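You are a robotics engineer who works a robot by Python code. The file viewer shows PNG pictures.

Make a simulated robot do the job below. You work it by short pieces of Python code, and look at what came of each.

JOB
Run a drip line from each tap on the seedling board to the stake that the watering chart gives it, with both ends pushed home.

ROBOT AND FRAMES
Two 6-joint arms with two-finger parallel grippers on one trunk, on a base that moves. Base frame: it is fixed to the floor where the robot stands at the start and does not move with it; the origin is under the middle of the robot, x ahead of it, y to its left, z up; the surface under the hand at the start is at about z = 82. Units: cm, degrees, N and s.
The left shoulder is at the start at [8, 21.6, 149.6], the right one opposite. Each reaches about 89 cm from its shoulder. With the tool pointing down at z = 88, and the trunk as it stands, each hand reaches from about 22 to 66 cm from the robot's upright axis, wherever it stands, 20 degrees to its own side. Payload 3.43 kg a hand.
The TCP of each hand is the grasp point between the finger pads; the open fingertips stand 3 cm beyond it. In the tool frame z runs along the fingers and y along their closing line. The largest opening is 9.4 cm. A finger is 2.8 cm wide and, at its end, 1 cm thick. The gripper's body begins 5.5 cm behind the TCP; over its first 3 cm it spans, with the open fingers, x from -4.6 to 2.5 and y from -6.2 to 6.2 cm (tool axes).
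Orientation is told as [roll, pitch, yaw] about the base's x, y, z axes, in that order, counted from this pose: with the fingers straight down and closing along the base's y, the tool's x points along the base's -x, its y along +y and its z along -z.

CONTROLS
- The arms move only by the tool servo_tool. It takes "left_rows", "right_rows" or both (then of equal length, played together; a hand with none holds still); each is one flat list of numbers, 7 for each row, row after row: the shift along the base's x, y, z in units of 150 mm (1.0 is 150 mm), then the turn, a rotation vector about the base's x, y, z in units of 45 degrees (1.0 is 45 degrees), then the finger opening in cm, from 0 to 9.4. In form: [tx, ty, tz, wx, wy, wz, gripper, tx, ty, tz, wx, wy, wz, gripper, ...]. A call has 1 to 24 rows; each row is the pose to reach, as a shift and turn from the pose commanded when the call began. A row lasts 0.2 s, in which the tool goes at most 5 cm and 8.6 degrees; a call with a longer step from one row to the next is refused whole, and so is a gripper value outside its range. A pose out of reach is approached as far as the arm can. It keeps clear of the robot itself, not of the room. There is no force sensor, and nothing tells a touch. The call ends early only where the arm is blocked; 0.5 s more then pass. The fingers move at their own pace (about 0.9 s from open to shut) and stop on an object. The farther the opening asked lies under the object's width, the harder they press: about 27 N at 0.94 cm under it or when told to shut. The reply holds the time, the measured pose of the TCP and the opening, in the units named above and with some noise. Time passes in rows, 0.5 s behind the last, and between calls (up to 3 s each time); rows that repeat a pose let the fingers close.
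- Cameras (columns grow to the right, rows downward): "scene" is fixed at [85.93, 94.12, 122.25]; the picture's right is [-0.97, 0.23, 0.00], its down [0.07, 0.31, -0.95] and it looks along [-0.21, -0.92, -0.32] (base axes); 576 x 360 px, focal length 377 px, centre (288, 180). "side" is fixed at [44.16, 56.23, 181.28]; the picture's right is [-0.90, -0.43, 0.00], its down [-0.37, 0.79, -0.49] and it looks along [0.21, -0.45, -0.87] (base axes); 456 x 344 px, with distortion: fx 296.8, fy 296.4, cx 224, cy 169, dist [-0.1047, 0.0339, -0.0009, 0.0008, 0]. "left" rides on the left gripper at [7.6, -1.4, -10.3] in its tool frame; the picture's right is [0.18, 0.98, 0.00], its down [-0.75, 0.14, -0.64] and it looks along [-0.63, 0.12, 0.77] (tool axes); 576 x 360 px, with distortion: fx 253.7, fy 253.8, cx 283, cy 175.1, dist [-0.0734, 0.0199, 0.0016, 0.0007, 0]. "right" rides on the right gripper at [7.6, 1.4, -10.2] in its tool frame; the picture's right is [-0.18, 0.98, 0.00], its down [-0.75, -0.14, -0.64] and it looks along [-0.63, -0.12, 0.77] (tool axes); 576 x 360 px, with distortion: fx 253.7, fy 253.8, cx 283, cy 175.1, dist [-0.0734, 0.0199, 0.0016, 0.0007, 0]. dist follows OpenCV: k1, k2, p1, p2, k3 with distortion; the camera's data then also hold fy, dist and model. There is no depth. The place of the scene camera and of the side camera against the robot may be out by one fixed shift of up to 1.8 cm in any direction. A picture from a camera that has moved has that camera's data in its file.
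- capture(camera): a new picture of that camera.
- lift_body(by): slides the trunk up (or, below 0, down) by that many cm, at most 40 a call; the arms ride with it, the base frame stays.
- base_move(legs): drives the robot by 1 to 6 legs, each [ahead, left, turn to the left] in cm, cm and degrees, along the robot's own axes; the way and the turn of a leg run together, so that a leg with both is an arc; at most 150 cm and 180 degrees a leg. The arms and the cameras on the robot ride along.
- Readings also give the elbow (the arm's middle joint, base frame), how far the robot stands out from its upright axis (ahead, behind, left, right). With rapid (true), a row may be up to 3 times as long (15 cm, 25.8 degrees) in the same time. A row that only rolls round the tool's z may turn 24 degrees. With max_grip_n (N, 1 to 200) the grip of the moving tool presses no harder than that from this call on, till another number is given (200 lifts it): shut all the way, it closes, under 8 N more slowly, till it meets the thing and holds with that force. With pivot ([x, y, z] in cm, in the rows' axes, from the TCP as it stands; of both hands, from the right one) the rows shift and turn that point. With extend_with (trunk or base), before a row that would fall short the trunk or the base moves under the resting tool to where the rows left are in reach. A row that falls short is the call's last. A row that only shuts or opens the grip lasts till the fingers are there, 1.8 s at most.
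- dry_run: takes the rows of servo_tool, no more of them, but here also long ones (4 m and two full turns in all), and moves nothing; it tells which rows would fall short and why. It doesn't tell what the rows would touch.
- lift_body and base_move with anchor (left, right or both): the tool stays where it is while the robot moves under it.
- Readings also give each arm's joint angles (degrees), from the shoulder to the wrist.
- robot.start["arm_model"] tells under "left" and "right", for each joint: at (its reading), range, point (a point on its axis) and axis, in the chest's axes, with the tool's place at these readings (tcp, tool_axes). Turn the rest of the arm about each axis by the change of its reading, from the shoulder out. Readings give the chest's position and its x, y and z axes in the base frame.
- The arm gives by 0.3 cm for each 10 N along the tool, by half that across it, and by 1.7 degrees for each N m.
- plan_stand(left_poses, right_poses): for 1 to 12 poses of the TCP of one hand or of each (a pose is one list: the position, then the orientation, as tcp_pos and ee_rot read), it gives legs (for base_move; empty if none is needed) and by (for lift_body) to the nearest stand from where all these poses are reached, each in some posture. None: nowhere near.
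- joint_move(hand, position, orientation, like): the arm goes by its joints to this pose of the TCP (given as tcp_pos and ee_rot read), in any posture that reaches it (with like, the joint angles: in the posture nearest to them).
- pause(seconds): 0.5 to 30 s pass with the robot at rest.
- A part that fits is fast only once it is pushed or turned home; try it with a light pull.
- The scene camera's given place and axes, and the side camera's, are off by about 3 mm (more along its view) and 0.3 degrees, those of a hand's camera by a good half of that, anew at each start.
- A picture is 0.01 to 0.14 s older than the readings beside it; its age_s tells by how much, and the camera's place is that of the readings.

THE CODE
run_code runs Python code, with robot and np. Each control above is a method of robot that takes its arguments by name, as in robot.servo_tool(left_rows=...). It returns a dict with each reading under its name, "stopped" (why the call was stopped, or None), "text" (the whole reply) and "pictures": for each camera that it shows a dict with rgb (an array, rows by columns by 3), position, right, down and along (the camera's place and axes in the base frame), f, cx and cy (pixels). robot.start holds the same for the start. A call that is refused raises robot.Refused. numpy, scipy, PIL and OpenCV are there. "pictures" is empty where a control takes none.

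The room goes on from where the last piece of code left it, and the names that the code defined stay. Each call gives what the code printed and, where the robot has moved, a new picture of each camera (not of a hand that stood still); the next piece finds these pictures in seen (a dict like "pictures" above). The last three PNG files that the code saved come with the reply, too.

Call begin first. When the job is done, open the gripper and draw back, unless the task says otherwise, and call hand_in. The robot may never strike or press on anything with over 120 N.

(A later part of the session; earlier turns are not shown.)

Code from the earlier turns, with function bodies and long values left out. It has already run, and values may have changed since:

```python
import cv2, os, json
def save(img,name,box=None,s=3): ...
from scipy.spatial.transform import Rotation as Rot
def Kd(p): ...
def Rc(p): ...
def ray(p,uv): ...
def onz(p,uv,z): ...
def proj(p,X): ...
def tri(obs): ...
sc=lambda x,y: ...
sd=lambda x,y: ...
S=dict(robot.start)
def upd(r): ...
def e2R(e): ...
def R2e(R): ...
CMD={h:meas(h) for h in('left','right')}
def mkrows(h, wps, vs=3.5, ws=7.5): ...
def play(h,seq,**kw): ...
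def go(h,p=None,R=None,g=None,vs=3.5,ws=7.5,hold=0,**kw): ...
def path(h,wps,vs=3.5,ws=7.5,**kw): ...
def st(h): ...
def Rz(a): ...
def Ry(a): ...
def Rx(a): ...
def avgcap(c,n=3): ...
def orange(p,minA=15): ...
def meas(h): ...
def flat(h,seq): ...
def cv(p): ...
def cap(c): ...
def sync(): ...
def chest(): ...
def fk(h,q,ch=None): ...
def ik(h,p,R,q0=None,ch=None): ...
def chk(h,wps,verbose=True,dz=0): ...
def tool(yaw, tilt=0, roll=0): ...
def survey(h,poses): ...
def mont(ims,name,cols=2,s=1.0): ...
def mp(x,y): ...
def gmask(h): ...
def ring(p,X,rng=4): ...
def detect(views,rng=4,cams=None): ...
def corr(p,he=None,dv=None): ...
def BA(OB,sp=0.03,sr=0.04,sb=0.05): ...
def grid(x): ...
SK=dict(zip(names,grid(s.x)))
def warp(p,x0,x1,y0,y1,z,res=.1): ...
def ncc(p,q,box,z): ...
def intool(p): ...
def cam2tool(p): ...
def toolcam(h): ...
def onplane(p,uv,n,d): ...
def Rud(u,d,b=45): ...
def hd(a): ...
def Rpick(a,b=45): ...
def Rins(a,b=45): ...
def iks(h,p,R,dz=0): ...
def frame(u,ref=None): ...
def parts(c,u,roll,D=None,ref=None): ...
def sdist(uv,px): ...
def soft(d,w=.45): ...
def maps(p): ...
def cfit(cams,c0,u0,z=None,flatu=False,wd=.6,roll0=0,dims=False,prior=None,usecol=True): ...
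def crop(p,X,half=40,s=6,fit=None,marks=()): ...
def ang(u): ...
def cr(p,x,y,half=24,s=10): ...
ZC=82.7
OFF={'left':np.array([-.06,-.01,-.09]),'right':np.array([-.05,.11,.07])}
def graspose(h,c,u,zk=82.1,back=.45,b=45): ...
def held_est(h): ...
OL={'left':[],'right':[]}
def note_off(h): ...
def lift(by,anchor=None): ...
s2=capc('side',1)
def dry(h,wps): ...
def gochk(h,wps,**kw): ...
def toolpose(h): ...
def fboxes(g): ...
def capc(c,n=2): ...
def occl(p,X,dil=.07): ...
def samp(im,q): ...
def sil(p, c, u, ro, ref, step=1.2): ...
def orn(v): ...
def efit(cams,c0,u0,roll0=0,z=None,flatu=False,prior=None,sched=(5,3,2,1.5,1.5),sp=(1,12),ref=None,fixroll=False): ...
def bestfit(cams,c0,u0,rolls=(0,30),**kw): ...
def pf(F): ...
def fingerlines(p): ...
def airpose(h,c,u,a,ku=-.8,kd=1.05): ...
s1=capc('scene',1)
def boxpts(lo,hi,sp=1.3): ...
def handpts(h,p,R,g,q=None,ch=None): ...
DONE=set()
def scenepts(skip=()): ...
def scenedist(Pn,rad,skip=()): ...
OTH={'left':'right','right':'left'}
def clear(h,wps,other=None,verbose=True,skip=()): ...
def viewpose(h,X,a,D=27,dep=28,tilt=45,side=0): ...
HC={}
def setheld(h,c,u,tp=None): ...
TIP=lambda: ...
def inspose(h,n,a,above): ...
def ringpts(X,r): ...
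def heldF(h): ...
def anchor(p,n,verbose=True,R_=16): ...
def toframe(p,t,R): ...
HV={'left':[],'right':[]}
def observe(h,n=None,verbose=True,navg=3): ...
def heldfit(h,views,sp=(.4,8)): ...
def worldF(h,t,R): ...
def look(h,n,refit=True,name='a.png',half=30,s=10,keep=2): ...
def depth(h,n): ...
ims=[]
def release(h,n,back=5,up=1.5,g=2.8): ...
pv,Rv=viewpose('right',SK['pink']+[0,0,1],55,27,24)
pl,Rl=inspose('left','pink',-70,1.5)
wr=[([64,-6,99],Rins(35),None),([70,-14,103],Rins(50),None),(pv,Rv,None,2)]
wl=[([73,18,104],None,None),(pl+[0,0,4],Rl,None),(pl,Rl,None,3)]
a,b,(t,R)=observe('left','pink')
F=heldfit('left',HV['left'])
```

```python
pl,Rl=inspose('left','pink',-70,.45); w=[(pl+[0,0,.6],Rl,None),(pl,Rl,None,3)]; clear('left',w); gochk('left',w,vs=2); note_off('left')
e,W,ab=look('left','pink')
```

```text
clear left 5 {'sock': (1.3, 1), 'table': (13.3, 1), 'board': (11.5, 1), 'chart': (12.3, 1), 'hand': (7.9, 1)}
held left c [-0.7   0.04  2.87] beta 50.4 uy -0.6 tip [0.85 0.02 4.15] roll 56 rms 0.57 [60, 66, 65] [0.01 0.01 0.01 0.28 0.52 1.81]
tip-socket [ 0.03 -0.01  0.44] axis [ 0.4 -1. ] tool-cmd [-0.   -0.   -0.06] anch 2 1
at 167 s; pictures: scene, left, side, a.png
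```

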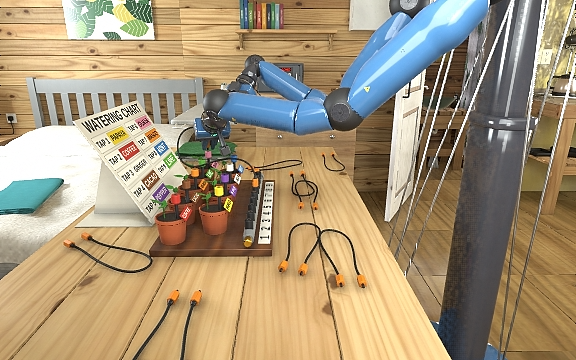

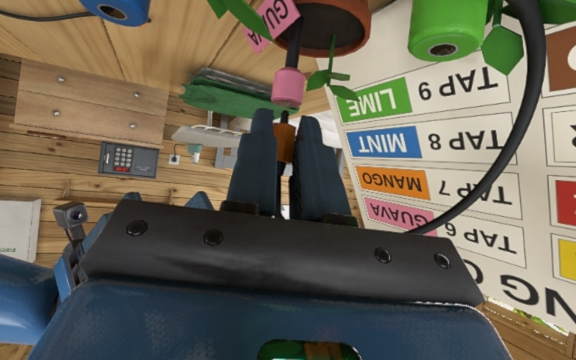

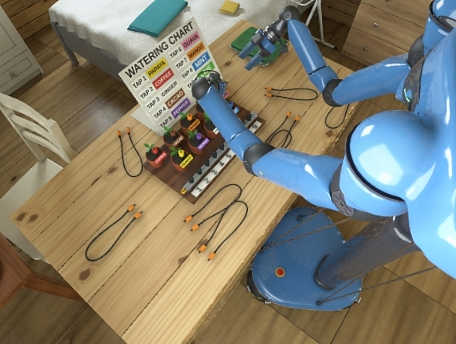

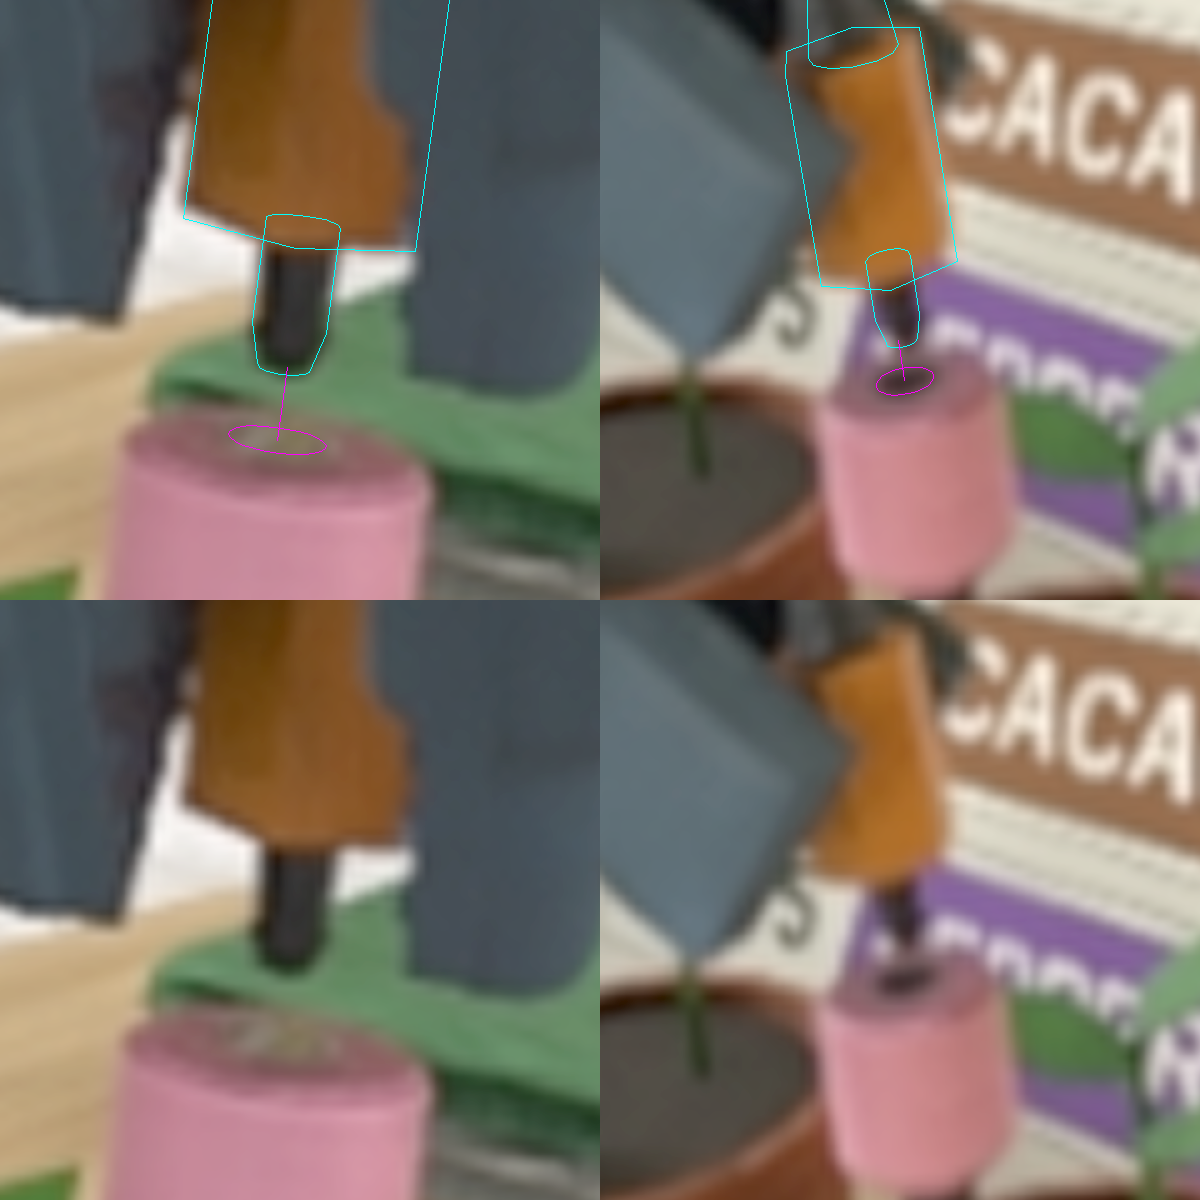

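```python
def rd(h): return (meas(h)[0]+cam2tool(cap(h))[0])/2
def push(h,n,e,maxlag=.95,start=None):
    # e: tip minus socket at the present pose
    p0=CMD[h][0].copy(); r0=rd(h); b0=r0-p0; b0=(b0+OFF[h])/2
    base=p0-np.array([e[0],e[1],0]); go(h,base,hold=1); ims=[]; home=False
    def to(dep):
        go(h,base+[0,0,-e[2]-dep],vs=.3,hold=2); lag=rd(h)-CMD[h][0]-b0
        print('cmd depth %.2f real %.2f lag'%(dep,dep-lag[2]),lag,'gap',S[h+'_finger_gap']); return dep-lag[2],lag
    def snap(): ims.append(np.clip(255*(crop(capc(h,1),SK[n]+[0,0,.9],30,5)/255.)**.7,0,255)[::-1,::-1])
    dep=.55; d,lag=to(dep); snap()
    if d<.12: print('did not enter'); to(-.4); mont(ims,'b.png',4); return False
    dep=.85
    while True:
        dep+=.3; d,lag=to(dep); snap()
        if d>.85: home=True; break
        if lag[2]>maxlag: break
    if home:
        d,lag=to(max(dep+.15,1.55)); snap(); dn=min(max(d,.9),1.1)
        d1,_=to(dn-.27); snap(); d2,_=to(dn)
    else: to(d)
    o=OTH[h]; ims.append(np.clip(255*(crop(capc(o,2),SK[n]+[0,0,.9],25,6)/255.)**.7,0,255)[::-1,::-1])
    mont(ims,'b.png',4); return home
ok=push('left','pink',e); print(ok)
```

```text
cmd depth 0.55 real 0.28 lag [-0.04  0.03  0.27] gap 1.39
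cmd depth 1.15 real 0.53 lag [-0.1   0.09  0.62] gap 1.39
cmd depth 1.45 real 0.67 lag [-0.07  0.12  0.78] gap 1.39
cmd depth 1.75 real 1.04 lag [-0.06  0.02  0.71] gap 1.39
cmd depth 1.90 real 1.01 lag [-0.06  0.05  0.89] gap 1.39
cmd depth 0.74 real 0.93 lag [ 0.01 -0.01 -0.19] gap 1.39
cmd depth 1.01 real 0.90 lag [-0.07  0.04  0.11] gap 1.39
True
at 174 s; pictures: scene, left, side, b.png
```

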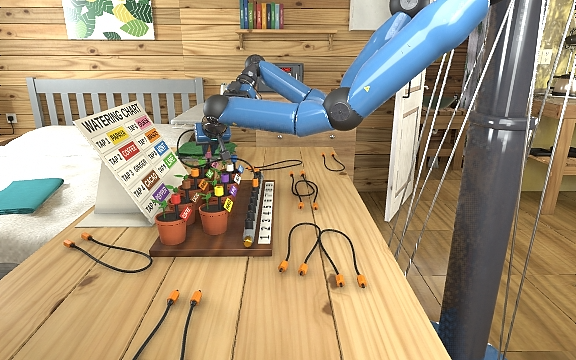

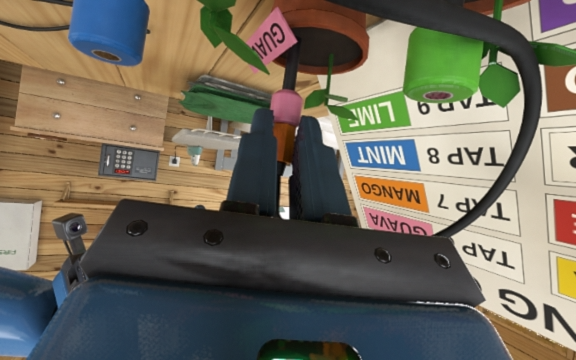

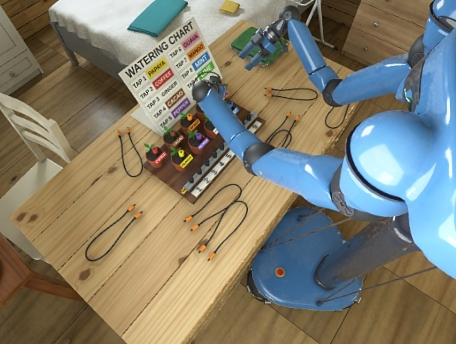

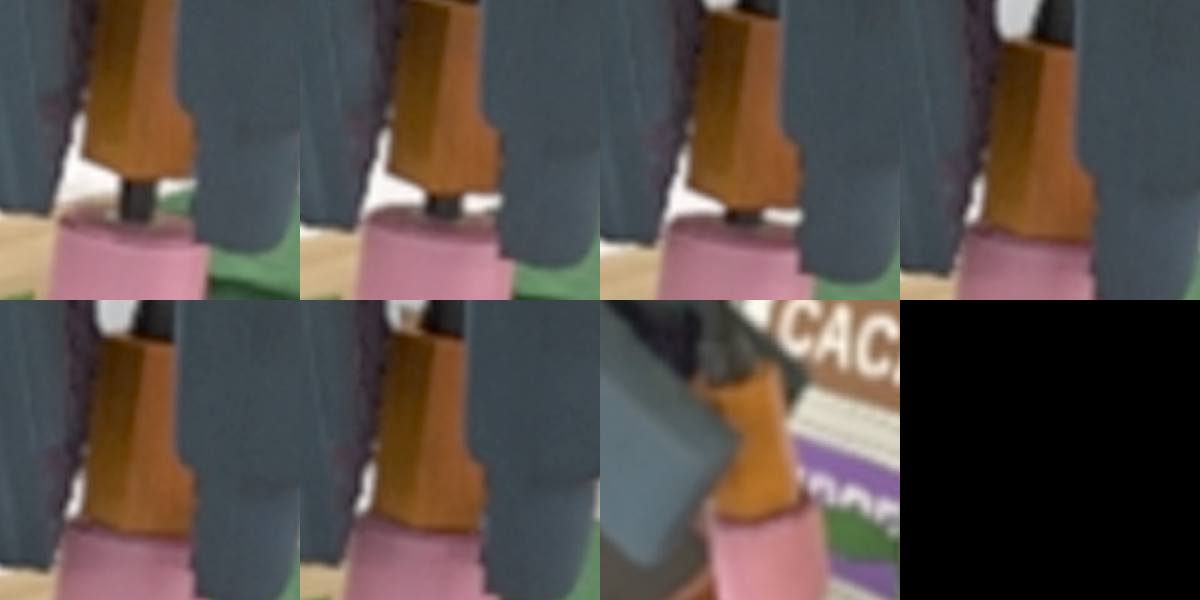

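```python
release('left','pink',3,2.5)
w=[(CMD['left'][0]+[-2,5,7],Rins(-65),None),([72,28,108],tool(-35,25),6,2)]; clear('left',w); gochk('left',w,vs=2.5); note_off('left')
s1=capc('scene',2); s2=capc('side',2); vl=capc('left',1)
save(s1,'a.png',(130,100,340,270),5); save(s2,'b.png',(130,60,300,210),6)
```

```text
clear left 16 {'sock': (4.5, 0), 'table': (16.1, 0), 'board': (14.3, 0), 'chart': (14.7, 0), 'hand': (10.3, 0)}
chk left n 9 worst margin -4.0 (6, array([  -1.,   19.,    0.,  122.,   16., -119.,  -24.])) end q [  -1.   19.    0.  122.   16. -119.  -24.] elbow z 104.2 jump 10
left hand would fall short: row 7, 8, 9 (row 7: joint 5 at its end (1 is at the shoulder); short by 3.4 cm and 5.0 degrees; the last pose is in reach with the trunk moved by 5.0 cm; with extend_with the robot looks for a place from which the rows are in reach)
Traceback (most recent call last):
  File "code46", line 3, in <module>
    w=[(CMD['left'][0]+[-2,5,7],Rins(-65),None),([72,28,108],tool(-35,25),6,2)]; clear('left',w); gochk('left',w,vs=2.5); note_off('left')
                                                                                                  ~~~~~^^^^^^^^^^^^^^^^^
  File "code30", line 5, in gochk
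    chk(h,wps); print(r['text']); raise RuntimeError('path not ok')
                                  ^^^^^^^^^^^^^^^^^^^^^^^^^^^^^^^^^
RuntimeError: path not ok
at 176 s; pictures: scene, left, side
```

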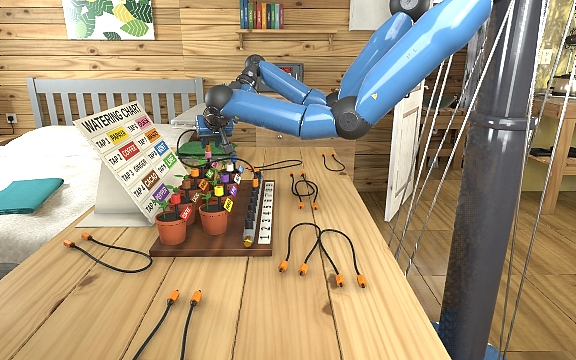

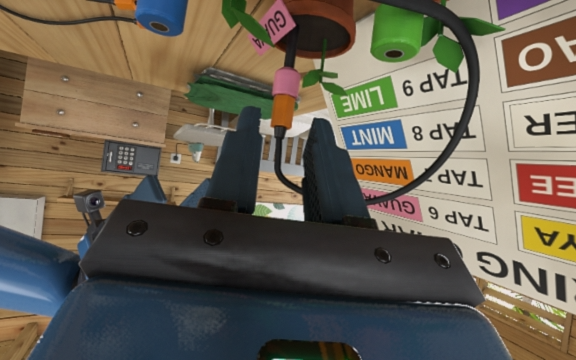

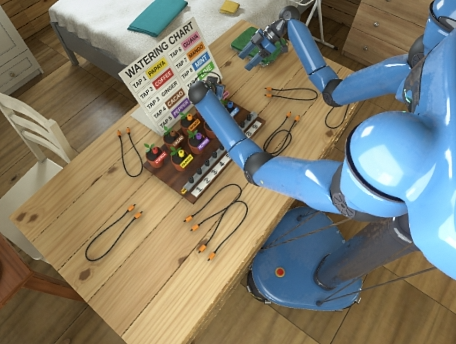

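```python
w=[(CMD['left'][0]+[-2.5,7,4],Rins(-65),None),([72,28,106],tool(-35,45),6,2)]; clear('left',w); gochk('left',w,vs=2.5); note_off('left')
s1=capc('scene',2); s2=capc('side',2); vl=capc('left',1)
save(s1,'a.png',(130,100,340,270),5); save(s2,'b.png',(130,60,300,210),6)
```

```text
clear left 16 {'sock': (3.6, 0), 'table': (13.7, 13), 'board': (13.5, 0), 'chart': (14.4, 0), 'hand': (10.9, 0)}
at 179 s; pictures: scene, left, side, a.png, b.png
```

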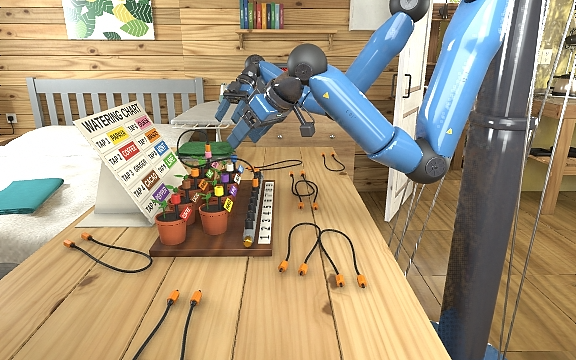

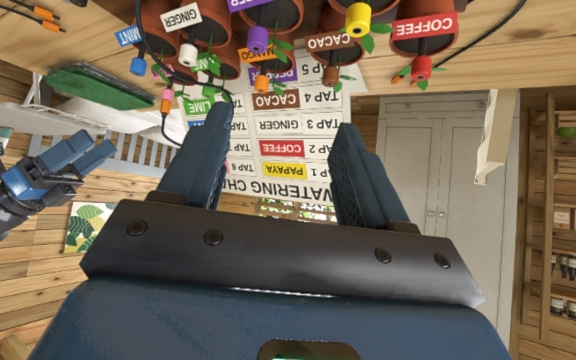

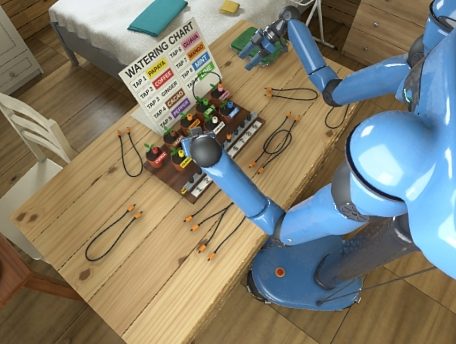

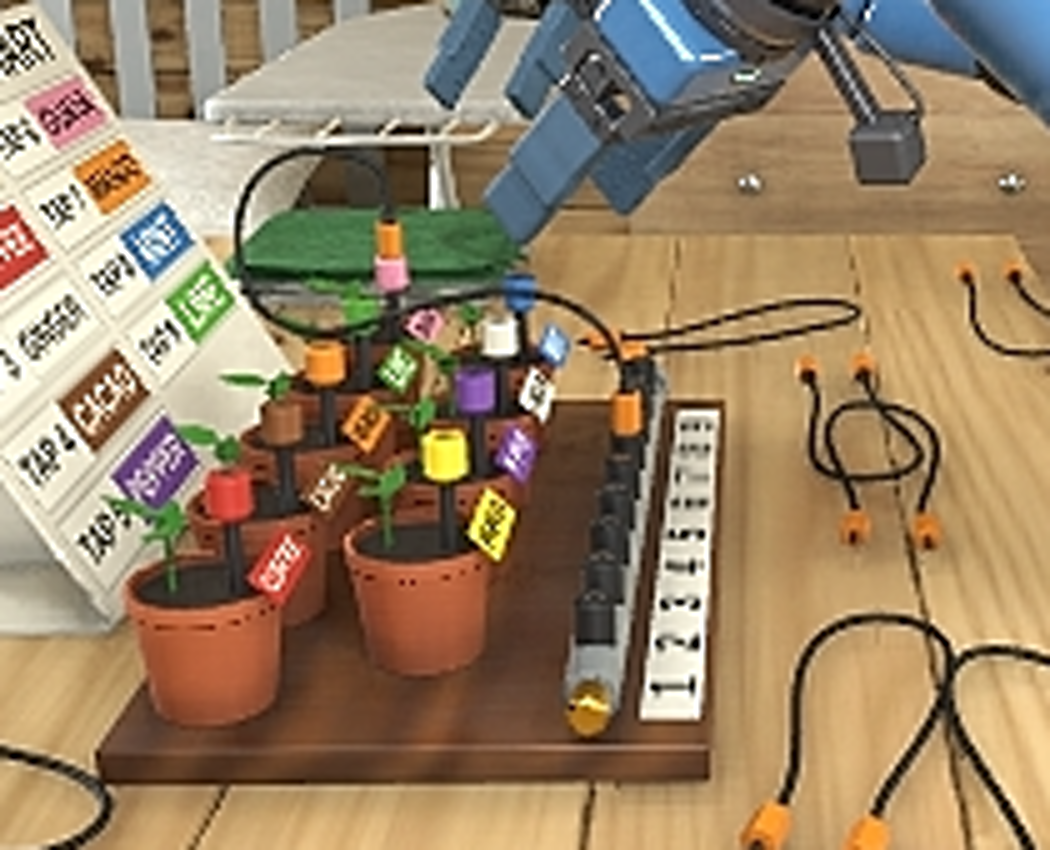

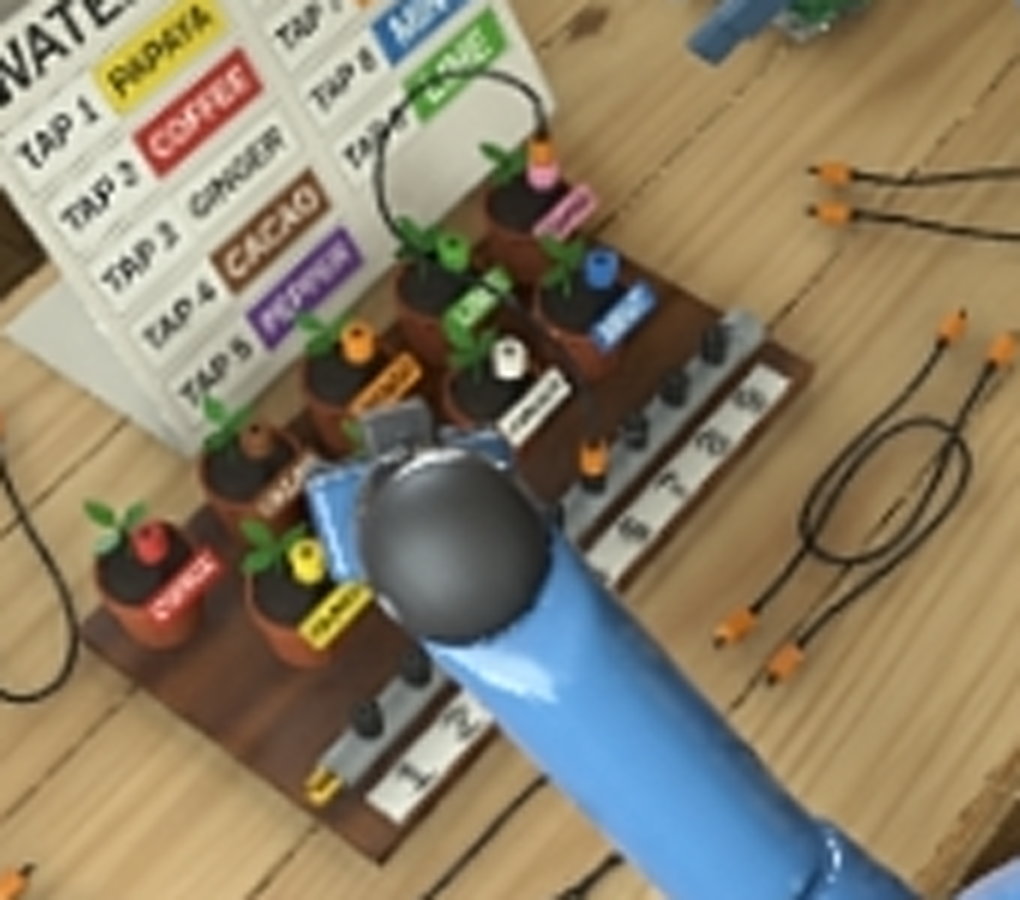

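```python
def findconn(p,g,z=ZC,maxd=2.5):
    O,_,_=maps(p); m=cv2.morphologyEx((O>.5).astype(np.uint8),cv2.MORPH_OPEN,np.ones((3,3)))
    n,l,stt,cc=cv2.connectedComponentsWithStats(m); best=None
    for i in range(1,n):
        if stt[i,4]<25: continue
        X=onz(p,cc[i],z+.2); d=np.linalg.norm(X[:2]-np.array(g)[:2])
        if d<maxd and (best is None or d<best[0]): best=(d,X)
    return best[1]*[1,1,0]+[0,0,z]
def tablefit(p,g,a,spread=(0,)):
    c=findconn(p,g)
    Fs=[efit([p],c,hd(a+da),z=ZC,flatu=True,roll0=r) for da in spread for r in(0,30)]
    return min(Fs,key=lambda F:F['rms']/sum(F['n']))
def hover(h,g,a,via=(),zk=87,gap=3.4):
    p,R=graspose(h,g,hd(a),zk); w=list(via)+[(p+[0,0,3],R,gap),(p,R,gap,3)]
    cl=clear(h,w)
    if min(v[0] for v in cl.values())<1: raise RuntimeError('clearance')
    gochk(h,w); note_off(h); c=capc(h,2); F=tablefit(c,g,a,(-15,0,15)); pf(F)
    save(crop(c,F['c'],60,5,F),'a.png',None,1); return F
def grab(h,F,back=.45,zk=82.02,gap=3.2):
    p,R=graspose(h,F['c'],F['u'],83.6,back); gochk(h,[(p,R,gap,3)],vs=2); note_off(h)
    c=capc(h,2); F=bestfit([c],F['c'],F['u'],z=ZC,flatu=True); pf(F); ims=[crop(c,F['c'],45,4,F)]
    p,R=graspose(h,F['c'],F['u'],zk,back); go(h,p,R,vs=1,hold=2); ims.append(crop(capc(h,1),F['c'],45,4,F))
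    setheld(h,F['c'],F['u']); HC[h][0][1]=0
    go(h,g=0,hold=1); ims.append(crop(capc(h,1),F['c'],45,4,F)); go(h,p+[0,0,5],vs=2,hold=1); ims.append(cr(capc(h,1),283,140,45,4))
    mont(ims,'a.png',4); print('gap',S[h+'_finger_gap'],HC[h]); HV[h]=[]
gochk('right',[([70,-34,104],Rins(30),None,1)])
lift(12,'both')
F=hover('left',[60.6,-17.9],-88,[([62,12,104],tool(20,20),3.4),([60,-4,100],tool(70,-20),None)])
```

```text
chest z 149.2 {'left': array([-0.07, -0.06,  0.53]), 'right': array([-0.11,  0.14, -0.19])}
clear left 30 {'sock': (7.4, 26), 'table': (5.2, 26), 'board': (6.9, 26), 'chart': (28.4, 26), 'hand': (13.3, 24)}
c [ 60.62 -17.81  82.7 ] u [ 0.05 -1.    0.  ] az -86.9 roll 41 rms 0.47 n [112] sd [ 0.    0.01  1.   12.    0.3   1.51]
at 191 s; pictures: scene, right, left, side, a.png
```

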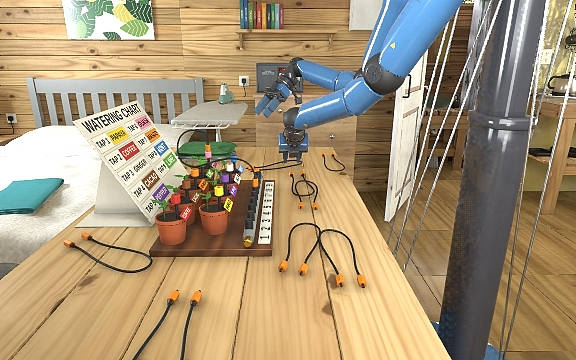

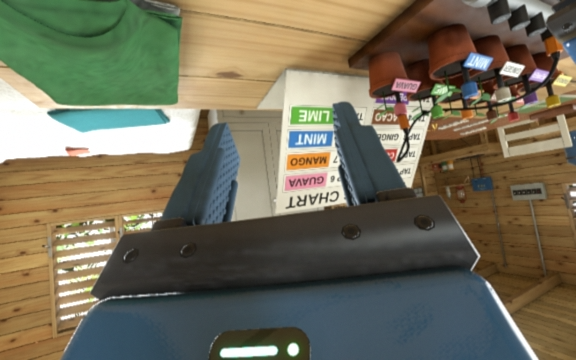

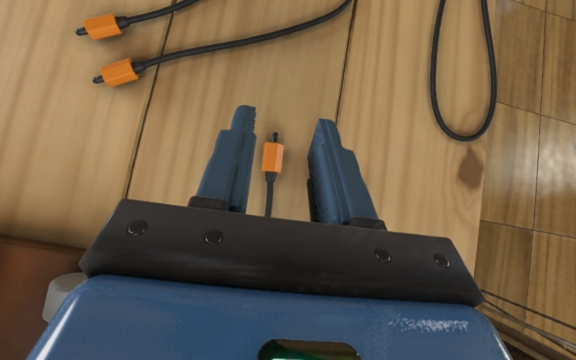

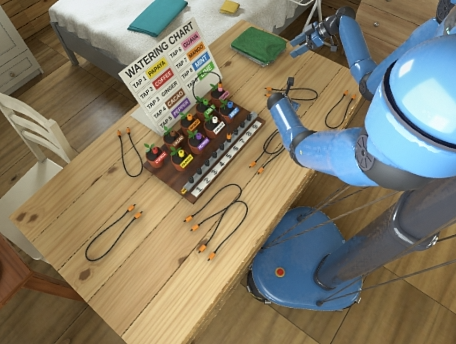

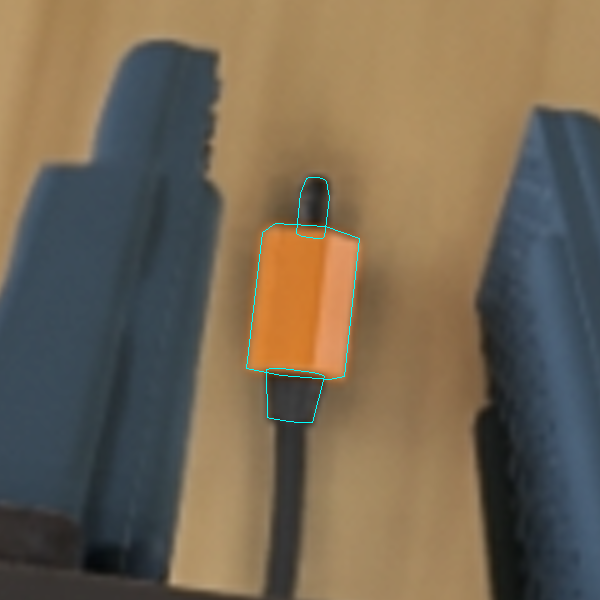

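```python
grab('left',F,back=.35,zk=81.97)
w=[([59,-10,100],None,None),([60,0,110],Rot.from_rotvec(.5*Rot.from_matrix(Rins(-25)@CMD['left'][1].T).as_rotvec()).as_matrix()@CMD['left'][1],None,1)]
clear('left',w); gochk('left',w,vs=2,ws=6)
s1=capc('scene',1); s2=capc('side',1); save(s1,'b.png',(180,60,400,290),4)
```

```text
chk left n 4 worst margin -100.1 (0, array([-47.,  39.,   0.,  12.,  64., -30.,  88.])) end q [-47.  39.   0.  12.  64. -30.  88.] elbow z 123.4 jump 30
c [ 60.58 -17.78  82.7 ] u [ 0.06 -1.    0.  ] az -86.6 roll 44 rms 0.55 n [133] sd [ 0.    0.01  1.   12.    0.26  1.52]
short/blocked clock: 193.0
left_tcp_pos: [56.12, -28.09, 86.34]
left_ee_rot: [-0.2, 45.1, 81.2]
left_finger_gap: 3.17
left_joint angles: [-46.9, 40.6, 0.0, 9.3, 67.4, -29.5, 84.7]
left_elbow: [46.55, 5.13, 124.17]
left hand out of reach, approached as far as the arm can: row 1 (row 1: the arm is stretched; short by 0.5 cm and 0.0 degrees)
right_tcp_pos: [61.79, -47.16, 103.94]
right_ee_rot: [-0.2, -44.9, 18.7]
right_finger_gap: 5.97
right_joint angles: [45.8, 13.6, 0.0, 89.4, 43.1, -89.2, -70.8]
right_elbow: [30.62, -25.11, 114.7]
left joints allow a turn about the tool's z of: [260.0, -90.0]
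trunk travel l
gap 0.0 (array([-1.99,  0.  ,  3.88]), array([ 0.71, -0.01,  0.71]))
clear left 16 {'sock': (8.1, 0), 'table': (7.2, 0), 'board': (9.0, 0), 'chart': (29.5, 0), 'hand': (14.4, 13)}
at 200 s; pictures: scene, left, side, a.png, b.png
```

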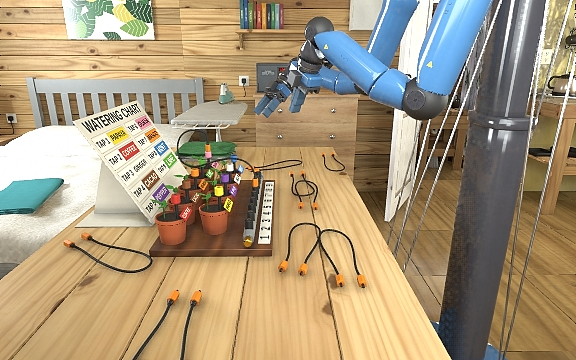

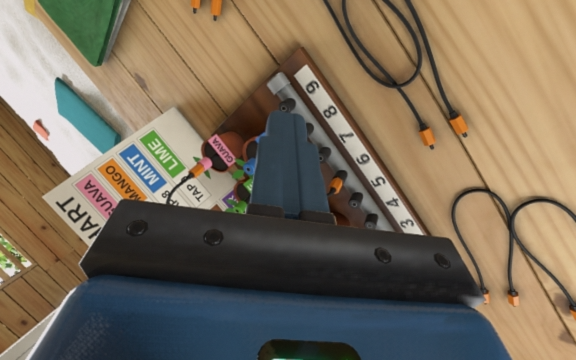

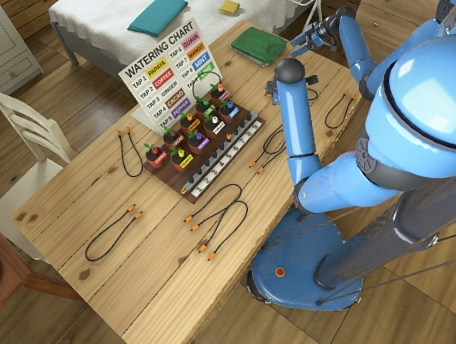

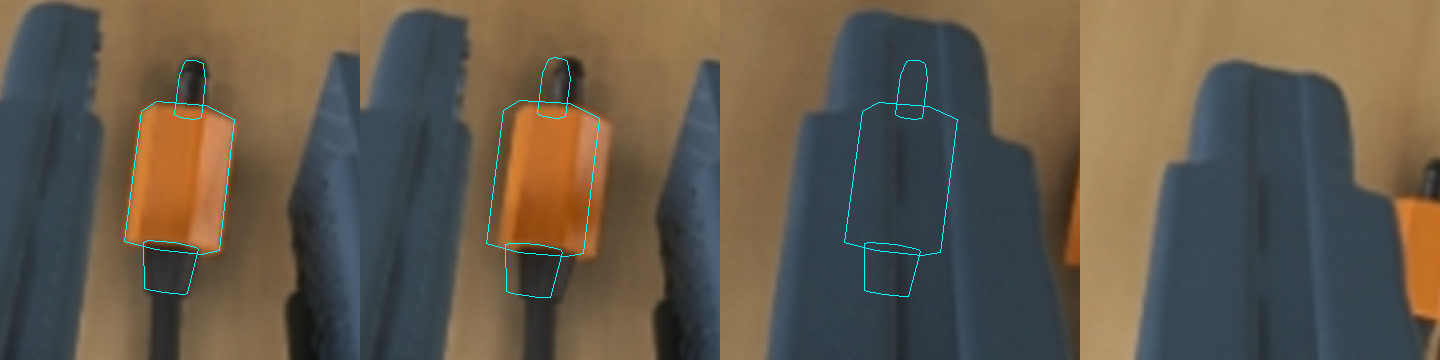

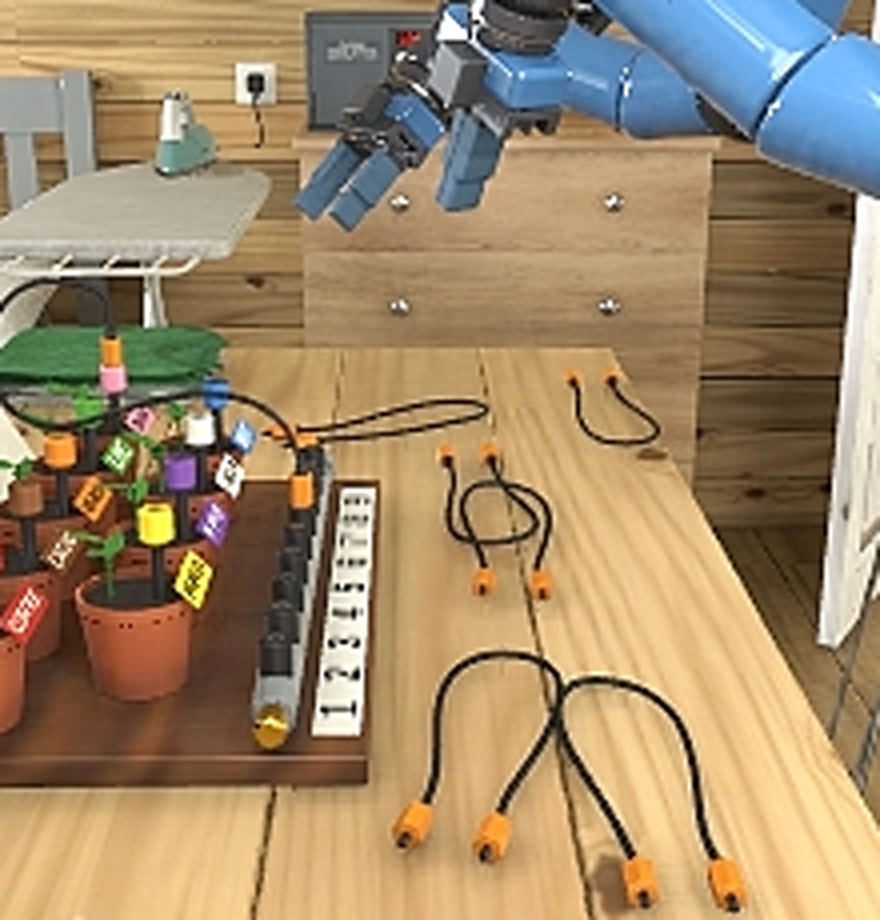

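```python
_play=play
def play(h,seq,**kw):
    r=_play(h,seq,**kw)
    if r.get('bad') or 'out of reach' in r['text']:
        if not r.get('bad'): print(r['text'][:700]); CMD[h]=meas(h)
        OL[h]=[]; OFF[h]=np.zeros(3); raise RuntimeError('move fell short')
    return r
OL['left']=[]; note_off('left'); print(OFF)
p,R=graspose('left',[60.6,-17.8],hd(-87),90); gochk('left',[(p,R,3.4,1)])
lift(-6,'both')
F=hover('left',[60.6,-17.8],-87); grab('left',F,back=.35,zk=81.97); print(OFF); assert S['left_finger_gap']>1
```

```text
{'left': array([-0.05,  0.15,  0.02]), 'right': array([-0.11,  0.14, -0.19])}
chest z 143.43 {'left': array([-0.18,  0.15,  0.05]), 'right': array([-0.1 , -0.03, -0.12])}
clear left 6 {'sock': (7.4, 2), 'table': (5.2, 2), 'board': (6.9, 2), 'chart': (28.5, 2), 'hand': (13.6, 0)}
c [ 60.53 -17.74  82.7 ] u [ 0.06 -1.    0.  ] az -86.5 roll 41 rms 0.45 n [112] sd [ 0.01  0.01  1.   12.    0.33  1.51]
c [ 60.51 -17.74  82.7 ] u [ 0.06 -1.    0.  ] az -86.8 roll 42 rms 0.57 n [134] sd [ 0.    0.01  1.   12.    0.26  1.33]
gap 1.42 (array([-0.64,  0.  ,  2.73]), array([0.71, 0.  , 0.71]))
{'left': array([-0.18,  0.14, -0.01]), 'right': array([-0.1 , -0.03, -0.12])}
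at 210 s; pictures: scene, left, side, a.png
```

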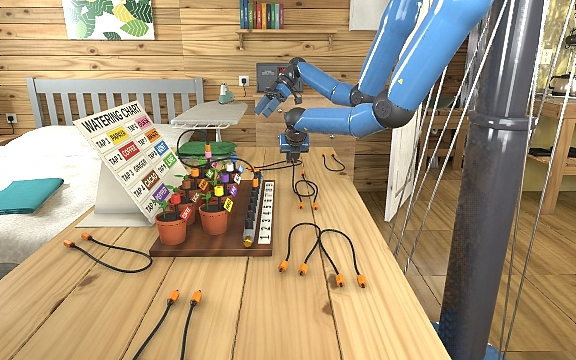

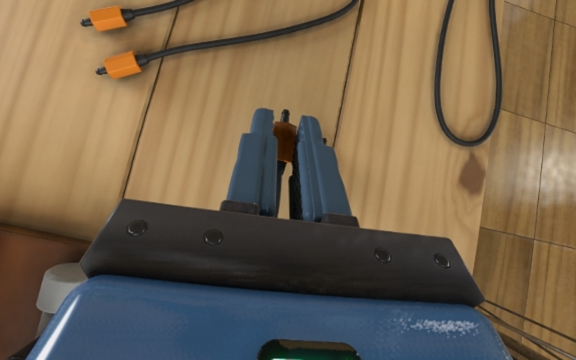

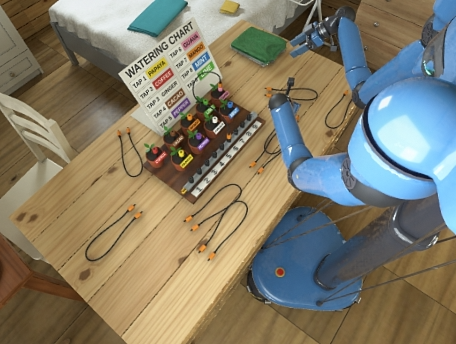

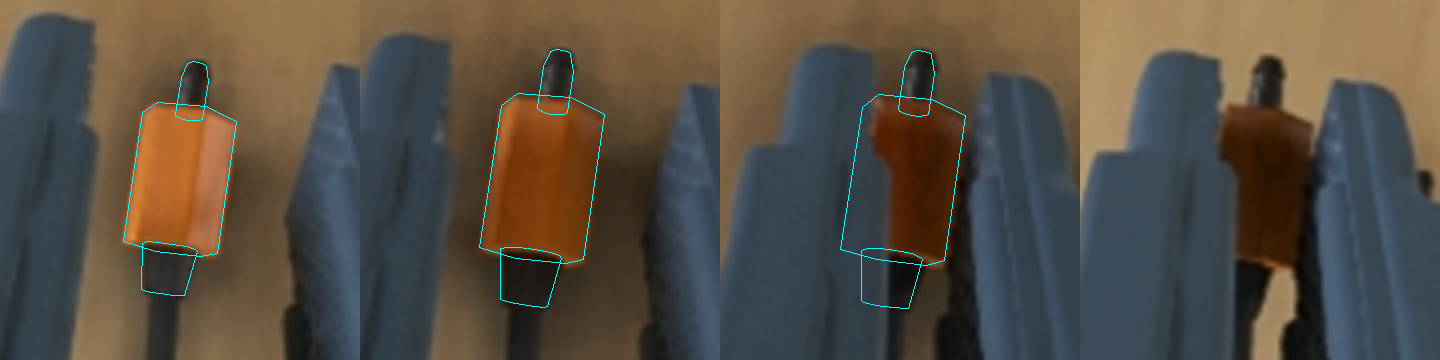

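```python
def slerp(Ra,Rb,t): return Rot.from_rotvec(t*Rot.from_matrix(Rb@Ra.T).as_rotvec()).as_matrix()@Ra
lift(6)
w=[([59,-8,105],slerp(CMD['left'][1],Rins(-25),.3),None),([59,2,113],slerp(CMD['left'][1],Rins(-25),.7),None,1)]
clear('left',w); gochk('left',w,vs=2,ws=6)
s1=capc('scene',1); save(s1,'b.png',(180,60,400,290),4)
```

```text
chest z 149.18 {'left': array([-0.19,  0.14,  0.25]), 'right': array([-0.05,  0.08,  0.11])}
clear left 15 {'sock': (12.8, 0), 'table': (12.5, 0), 'board': (13.5, 0), 'chart': (32.0, 0), 'hand': (11.8, 8)}
at 216 s; pictures: scene, right, left, side, b.png
```

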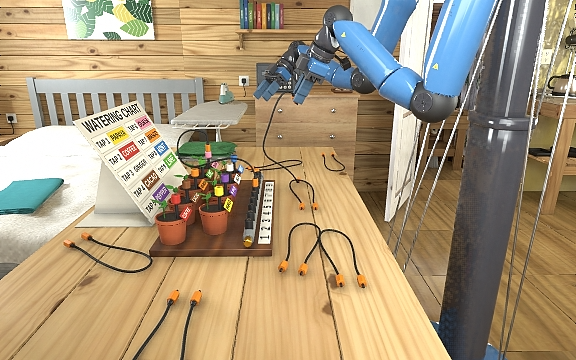

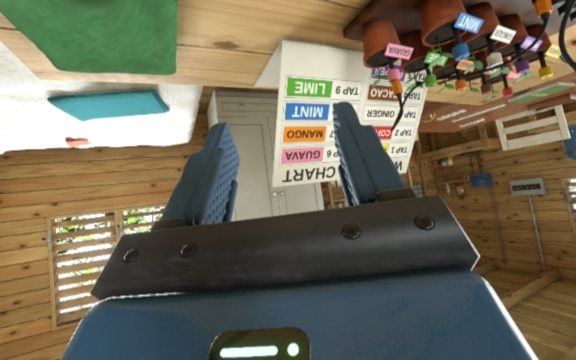

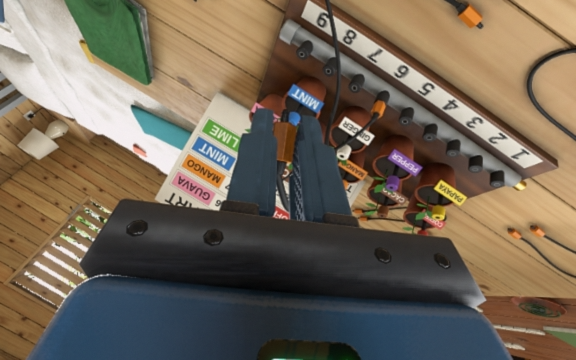

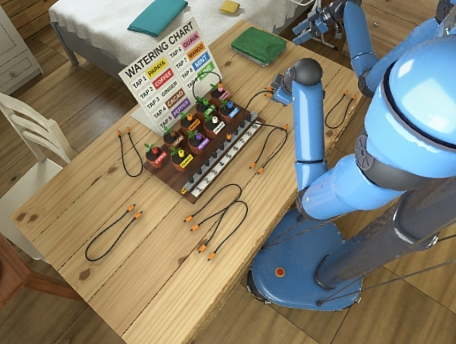

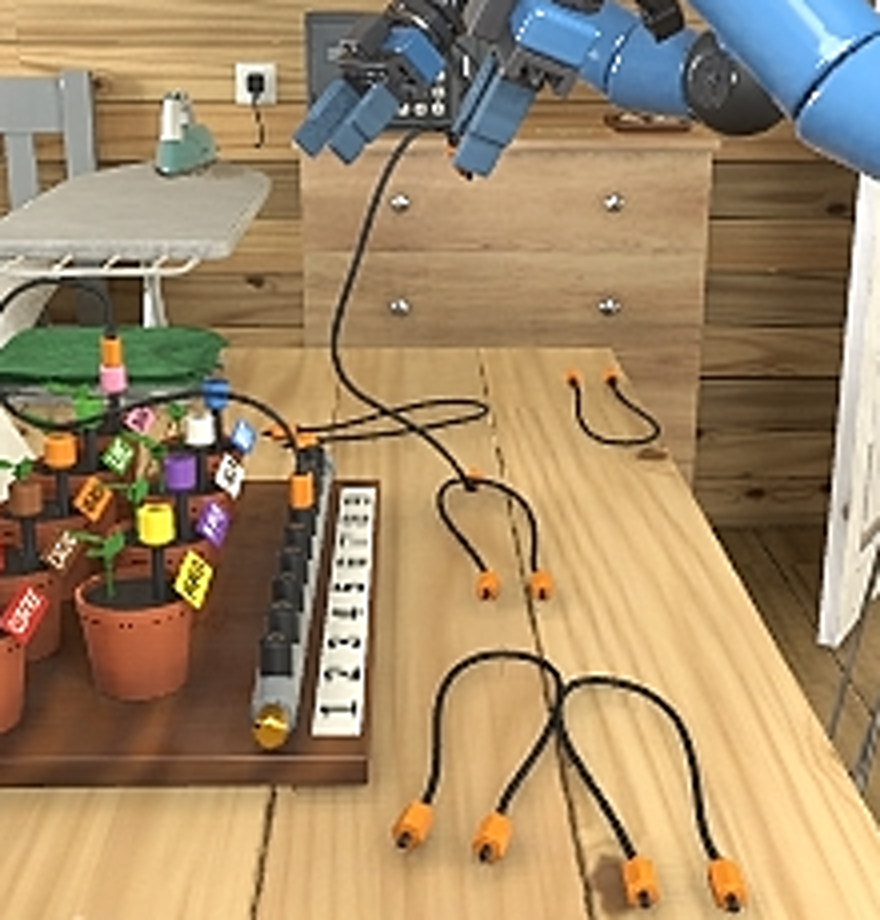

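```python
w=[([59,4,121],Rins(-25),None),([59.5,7,124.3],Rins(-25),None,3)]
gochk('left',w,vs=1.5,ws=5); note_off('left'); upd(robot.pause(seconds=3))
s1=capc('scene',1); save(s1,'b.png',(180,40,400,290),4)
```

```text
at 226 s; pictures: scene, left, side, b.png
```

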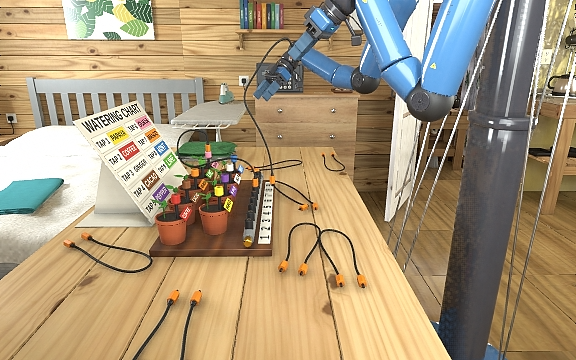

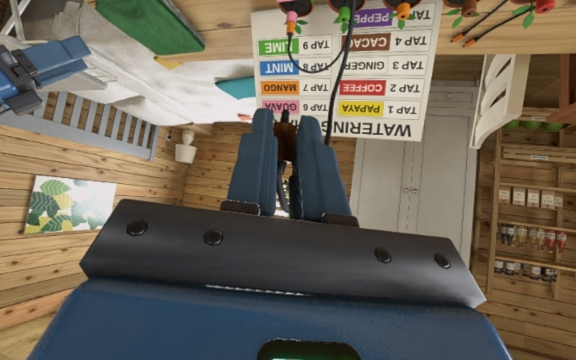

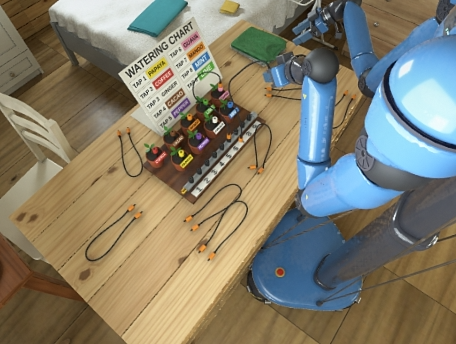

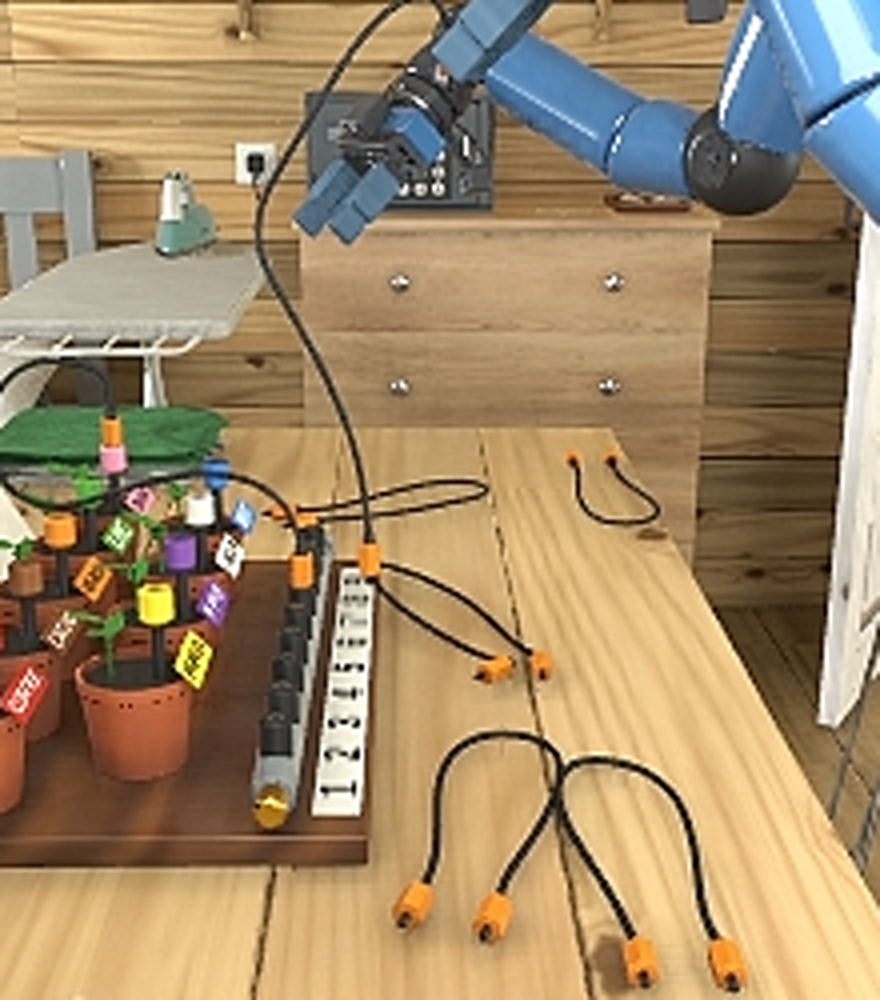

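```python
def blobs(p,minA=8):
    v=p['rgb'].astype(float); m=((orn(v)>.6)&(v[...,0]>95)).astype(np.uint8); m=cv2.morphologyEx(m,cv2.MORPH_OPEN,np.ones((3,3)))
    n,l,stt,cc=cv2.connectedComponentsWithStats(m); return [(cc[i],stt[i,4]) for i in range(1,n) if stt[i,4]>=minA]
def locate(p,q,g,rad=6):
    out=[]
    for a,Aa in blobs(p):
        for b,Ab in blobs(q):
            X,res=tri([(p,a),(q,b)]); d=np.linalg.norm(X-g)
            if d<rad:
                ar=[A*(((X-c['position'])@c['along'])/c['f'])**2 for A,c in((Aa,p),(Ab,q))]
                er=sum(np.linalg.norm(r)*np.linalg.norm(X-c['position'])/c['f'] for r,c in zip(res,(p,q)))
                if er<1 and 1.5<min(ar) and max(ar)<6 and min(np.linalg.norm(X-SK[n]-[0,0,1.1]) for n in SK)>1.5: out.append((round(er+.05*d,2),X,np.round(ar,1)))
    return sorted(out,key=lambda o:o[0])
w=[([67,-20,104],Rins(55),6),([65,-6,97],Rins(75),6,3)]; clear('right',w); gochk('right',w); note_off('right')
v0=capc('right',2); s1=capc('scene',2); L=locate(v0,s1,[66,10,90]); print(L)
```

```text
clear right 17 {'sock': (6.8, 13), 'table': (12.1, 13), 'board': (10.3, 13), 'chart': (27.3, 13), 'hand': (18.4, 13)}
[(np.float64(0.08), array([67.19,  9.88, 89.47]), array([2.9, 3.5]))]
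at 228 s; pictures: scene, right, side
```

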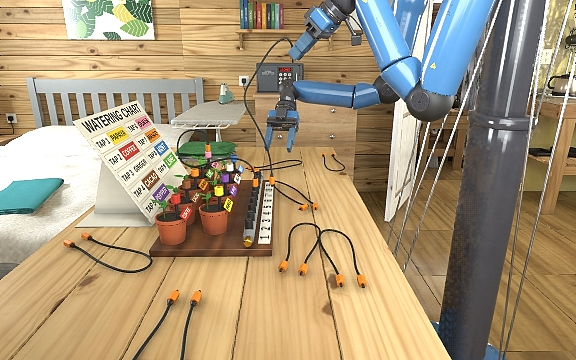

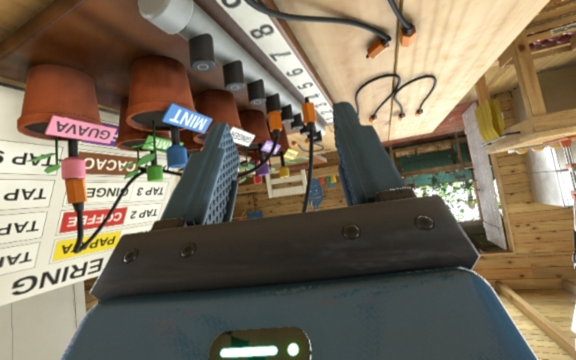

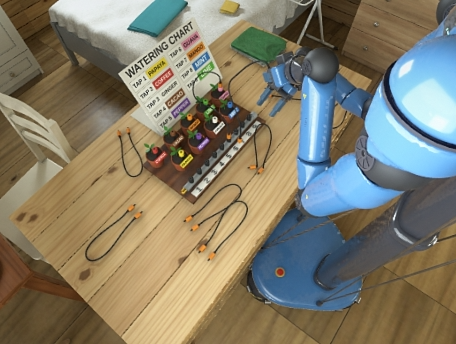

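```python
gochk('left',[(CMD['left'][0]+[-2,0,0],None,None,2)],vs=.5); upd(robot.pause(seconds=3)); st('left')
def hanglook(h,g,a1,a2):
    v0=capc(h,2); s1=capc('scene',3); L=locate(v0,s1,g); print(L); B=L[0][1]
    w=[(B-7*hd(a2)+[0,0,3]-OFF[h],Rins(a2),5,3)]; cl=clear(h,w); assert min(v[0] for v in cl.values())>.8
    gochk(h,w,vs=2); note_off(h); v1=capc(h,2); s1=capc('scene',3)
    F=bestfit([v0,v1,s1],B,[0,0,-1],sp=(.5,7)); pf(F)
    mont([crop(v,F['c'],hf,s_,F)[::k,::k] for v,hf,s_,k in((v0,40,5,-1),(v1,40,5,-1),(s1,20,10,1))],'a.png',3)
    return F,[v0,v1,s1]
F,VH=hanglook('right',[65,10,89.5],75,58)
```

```text
left p [ 57.31   7.05 124.53] err [-0.19  0.05  0.23] rot [-0.5, -45.2, -36.1] rerr [-0.4  -0.03  0.05] gap 1.42 q [-49.0, 5.8, 0.0, 143.6, -17.3, -106.1, 12.7] elb [36.45, 20.94, 113.66] t 232.6
[(np.float64(0.1), array([65.65, 10.04, 89.34]), array([2.8, 3.4]))]
clear right 8 {'sock': (5.3, 3), 'table': (7.3, 4), 'board': (5.5, 4), 'chart': (27.9, 0), 'hand': (14.9, 4)}
c [65.56  9.72 89.59] u [-0.01 -0.05 -1.  ] az -104.0 roll 11 rms 0.54 n [76, 113, 24] sd [0.02 0.03 0.01 0.54 0.86 2.08]
at 235 s; pictures: scene, right, left, side, a.png
```

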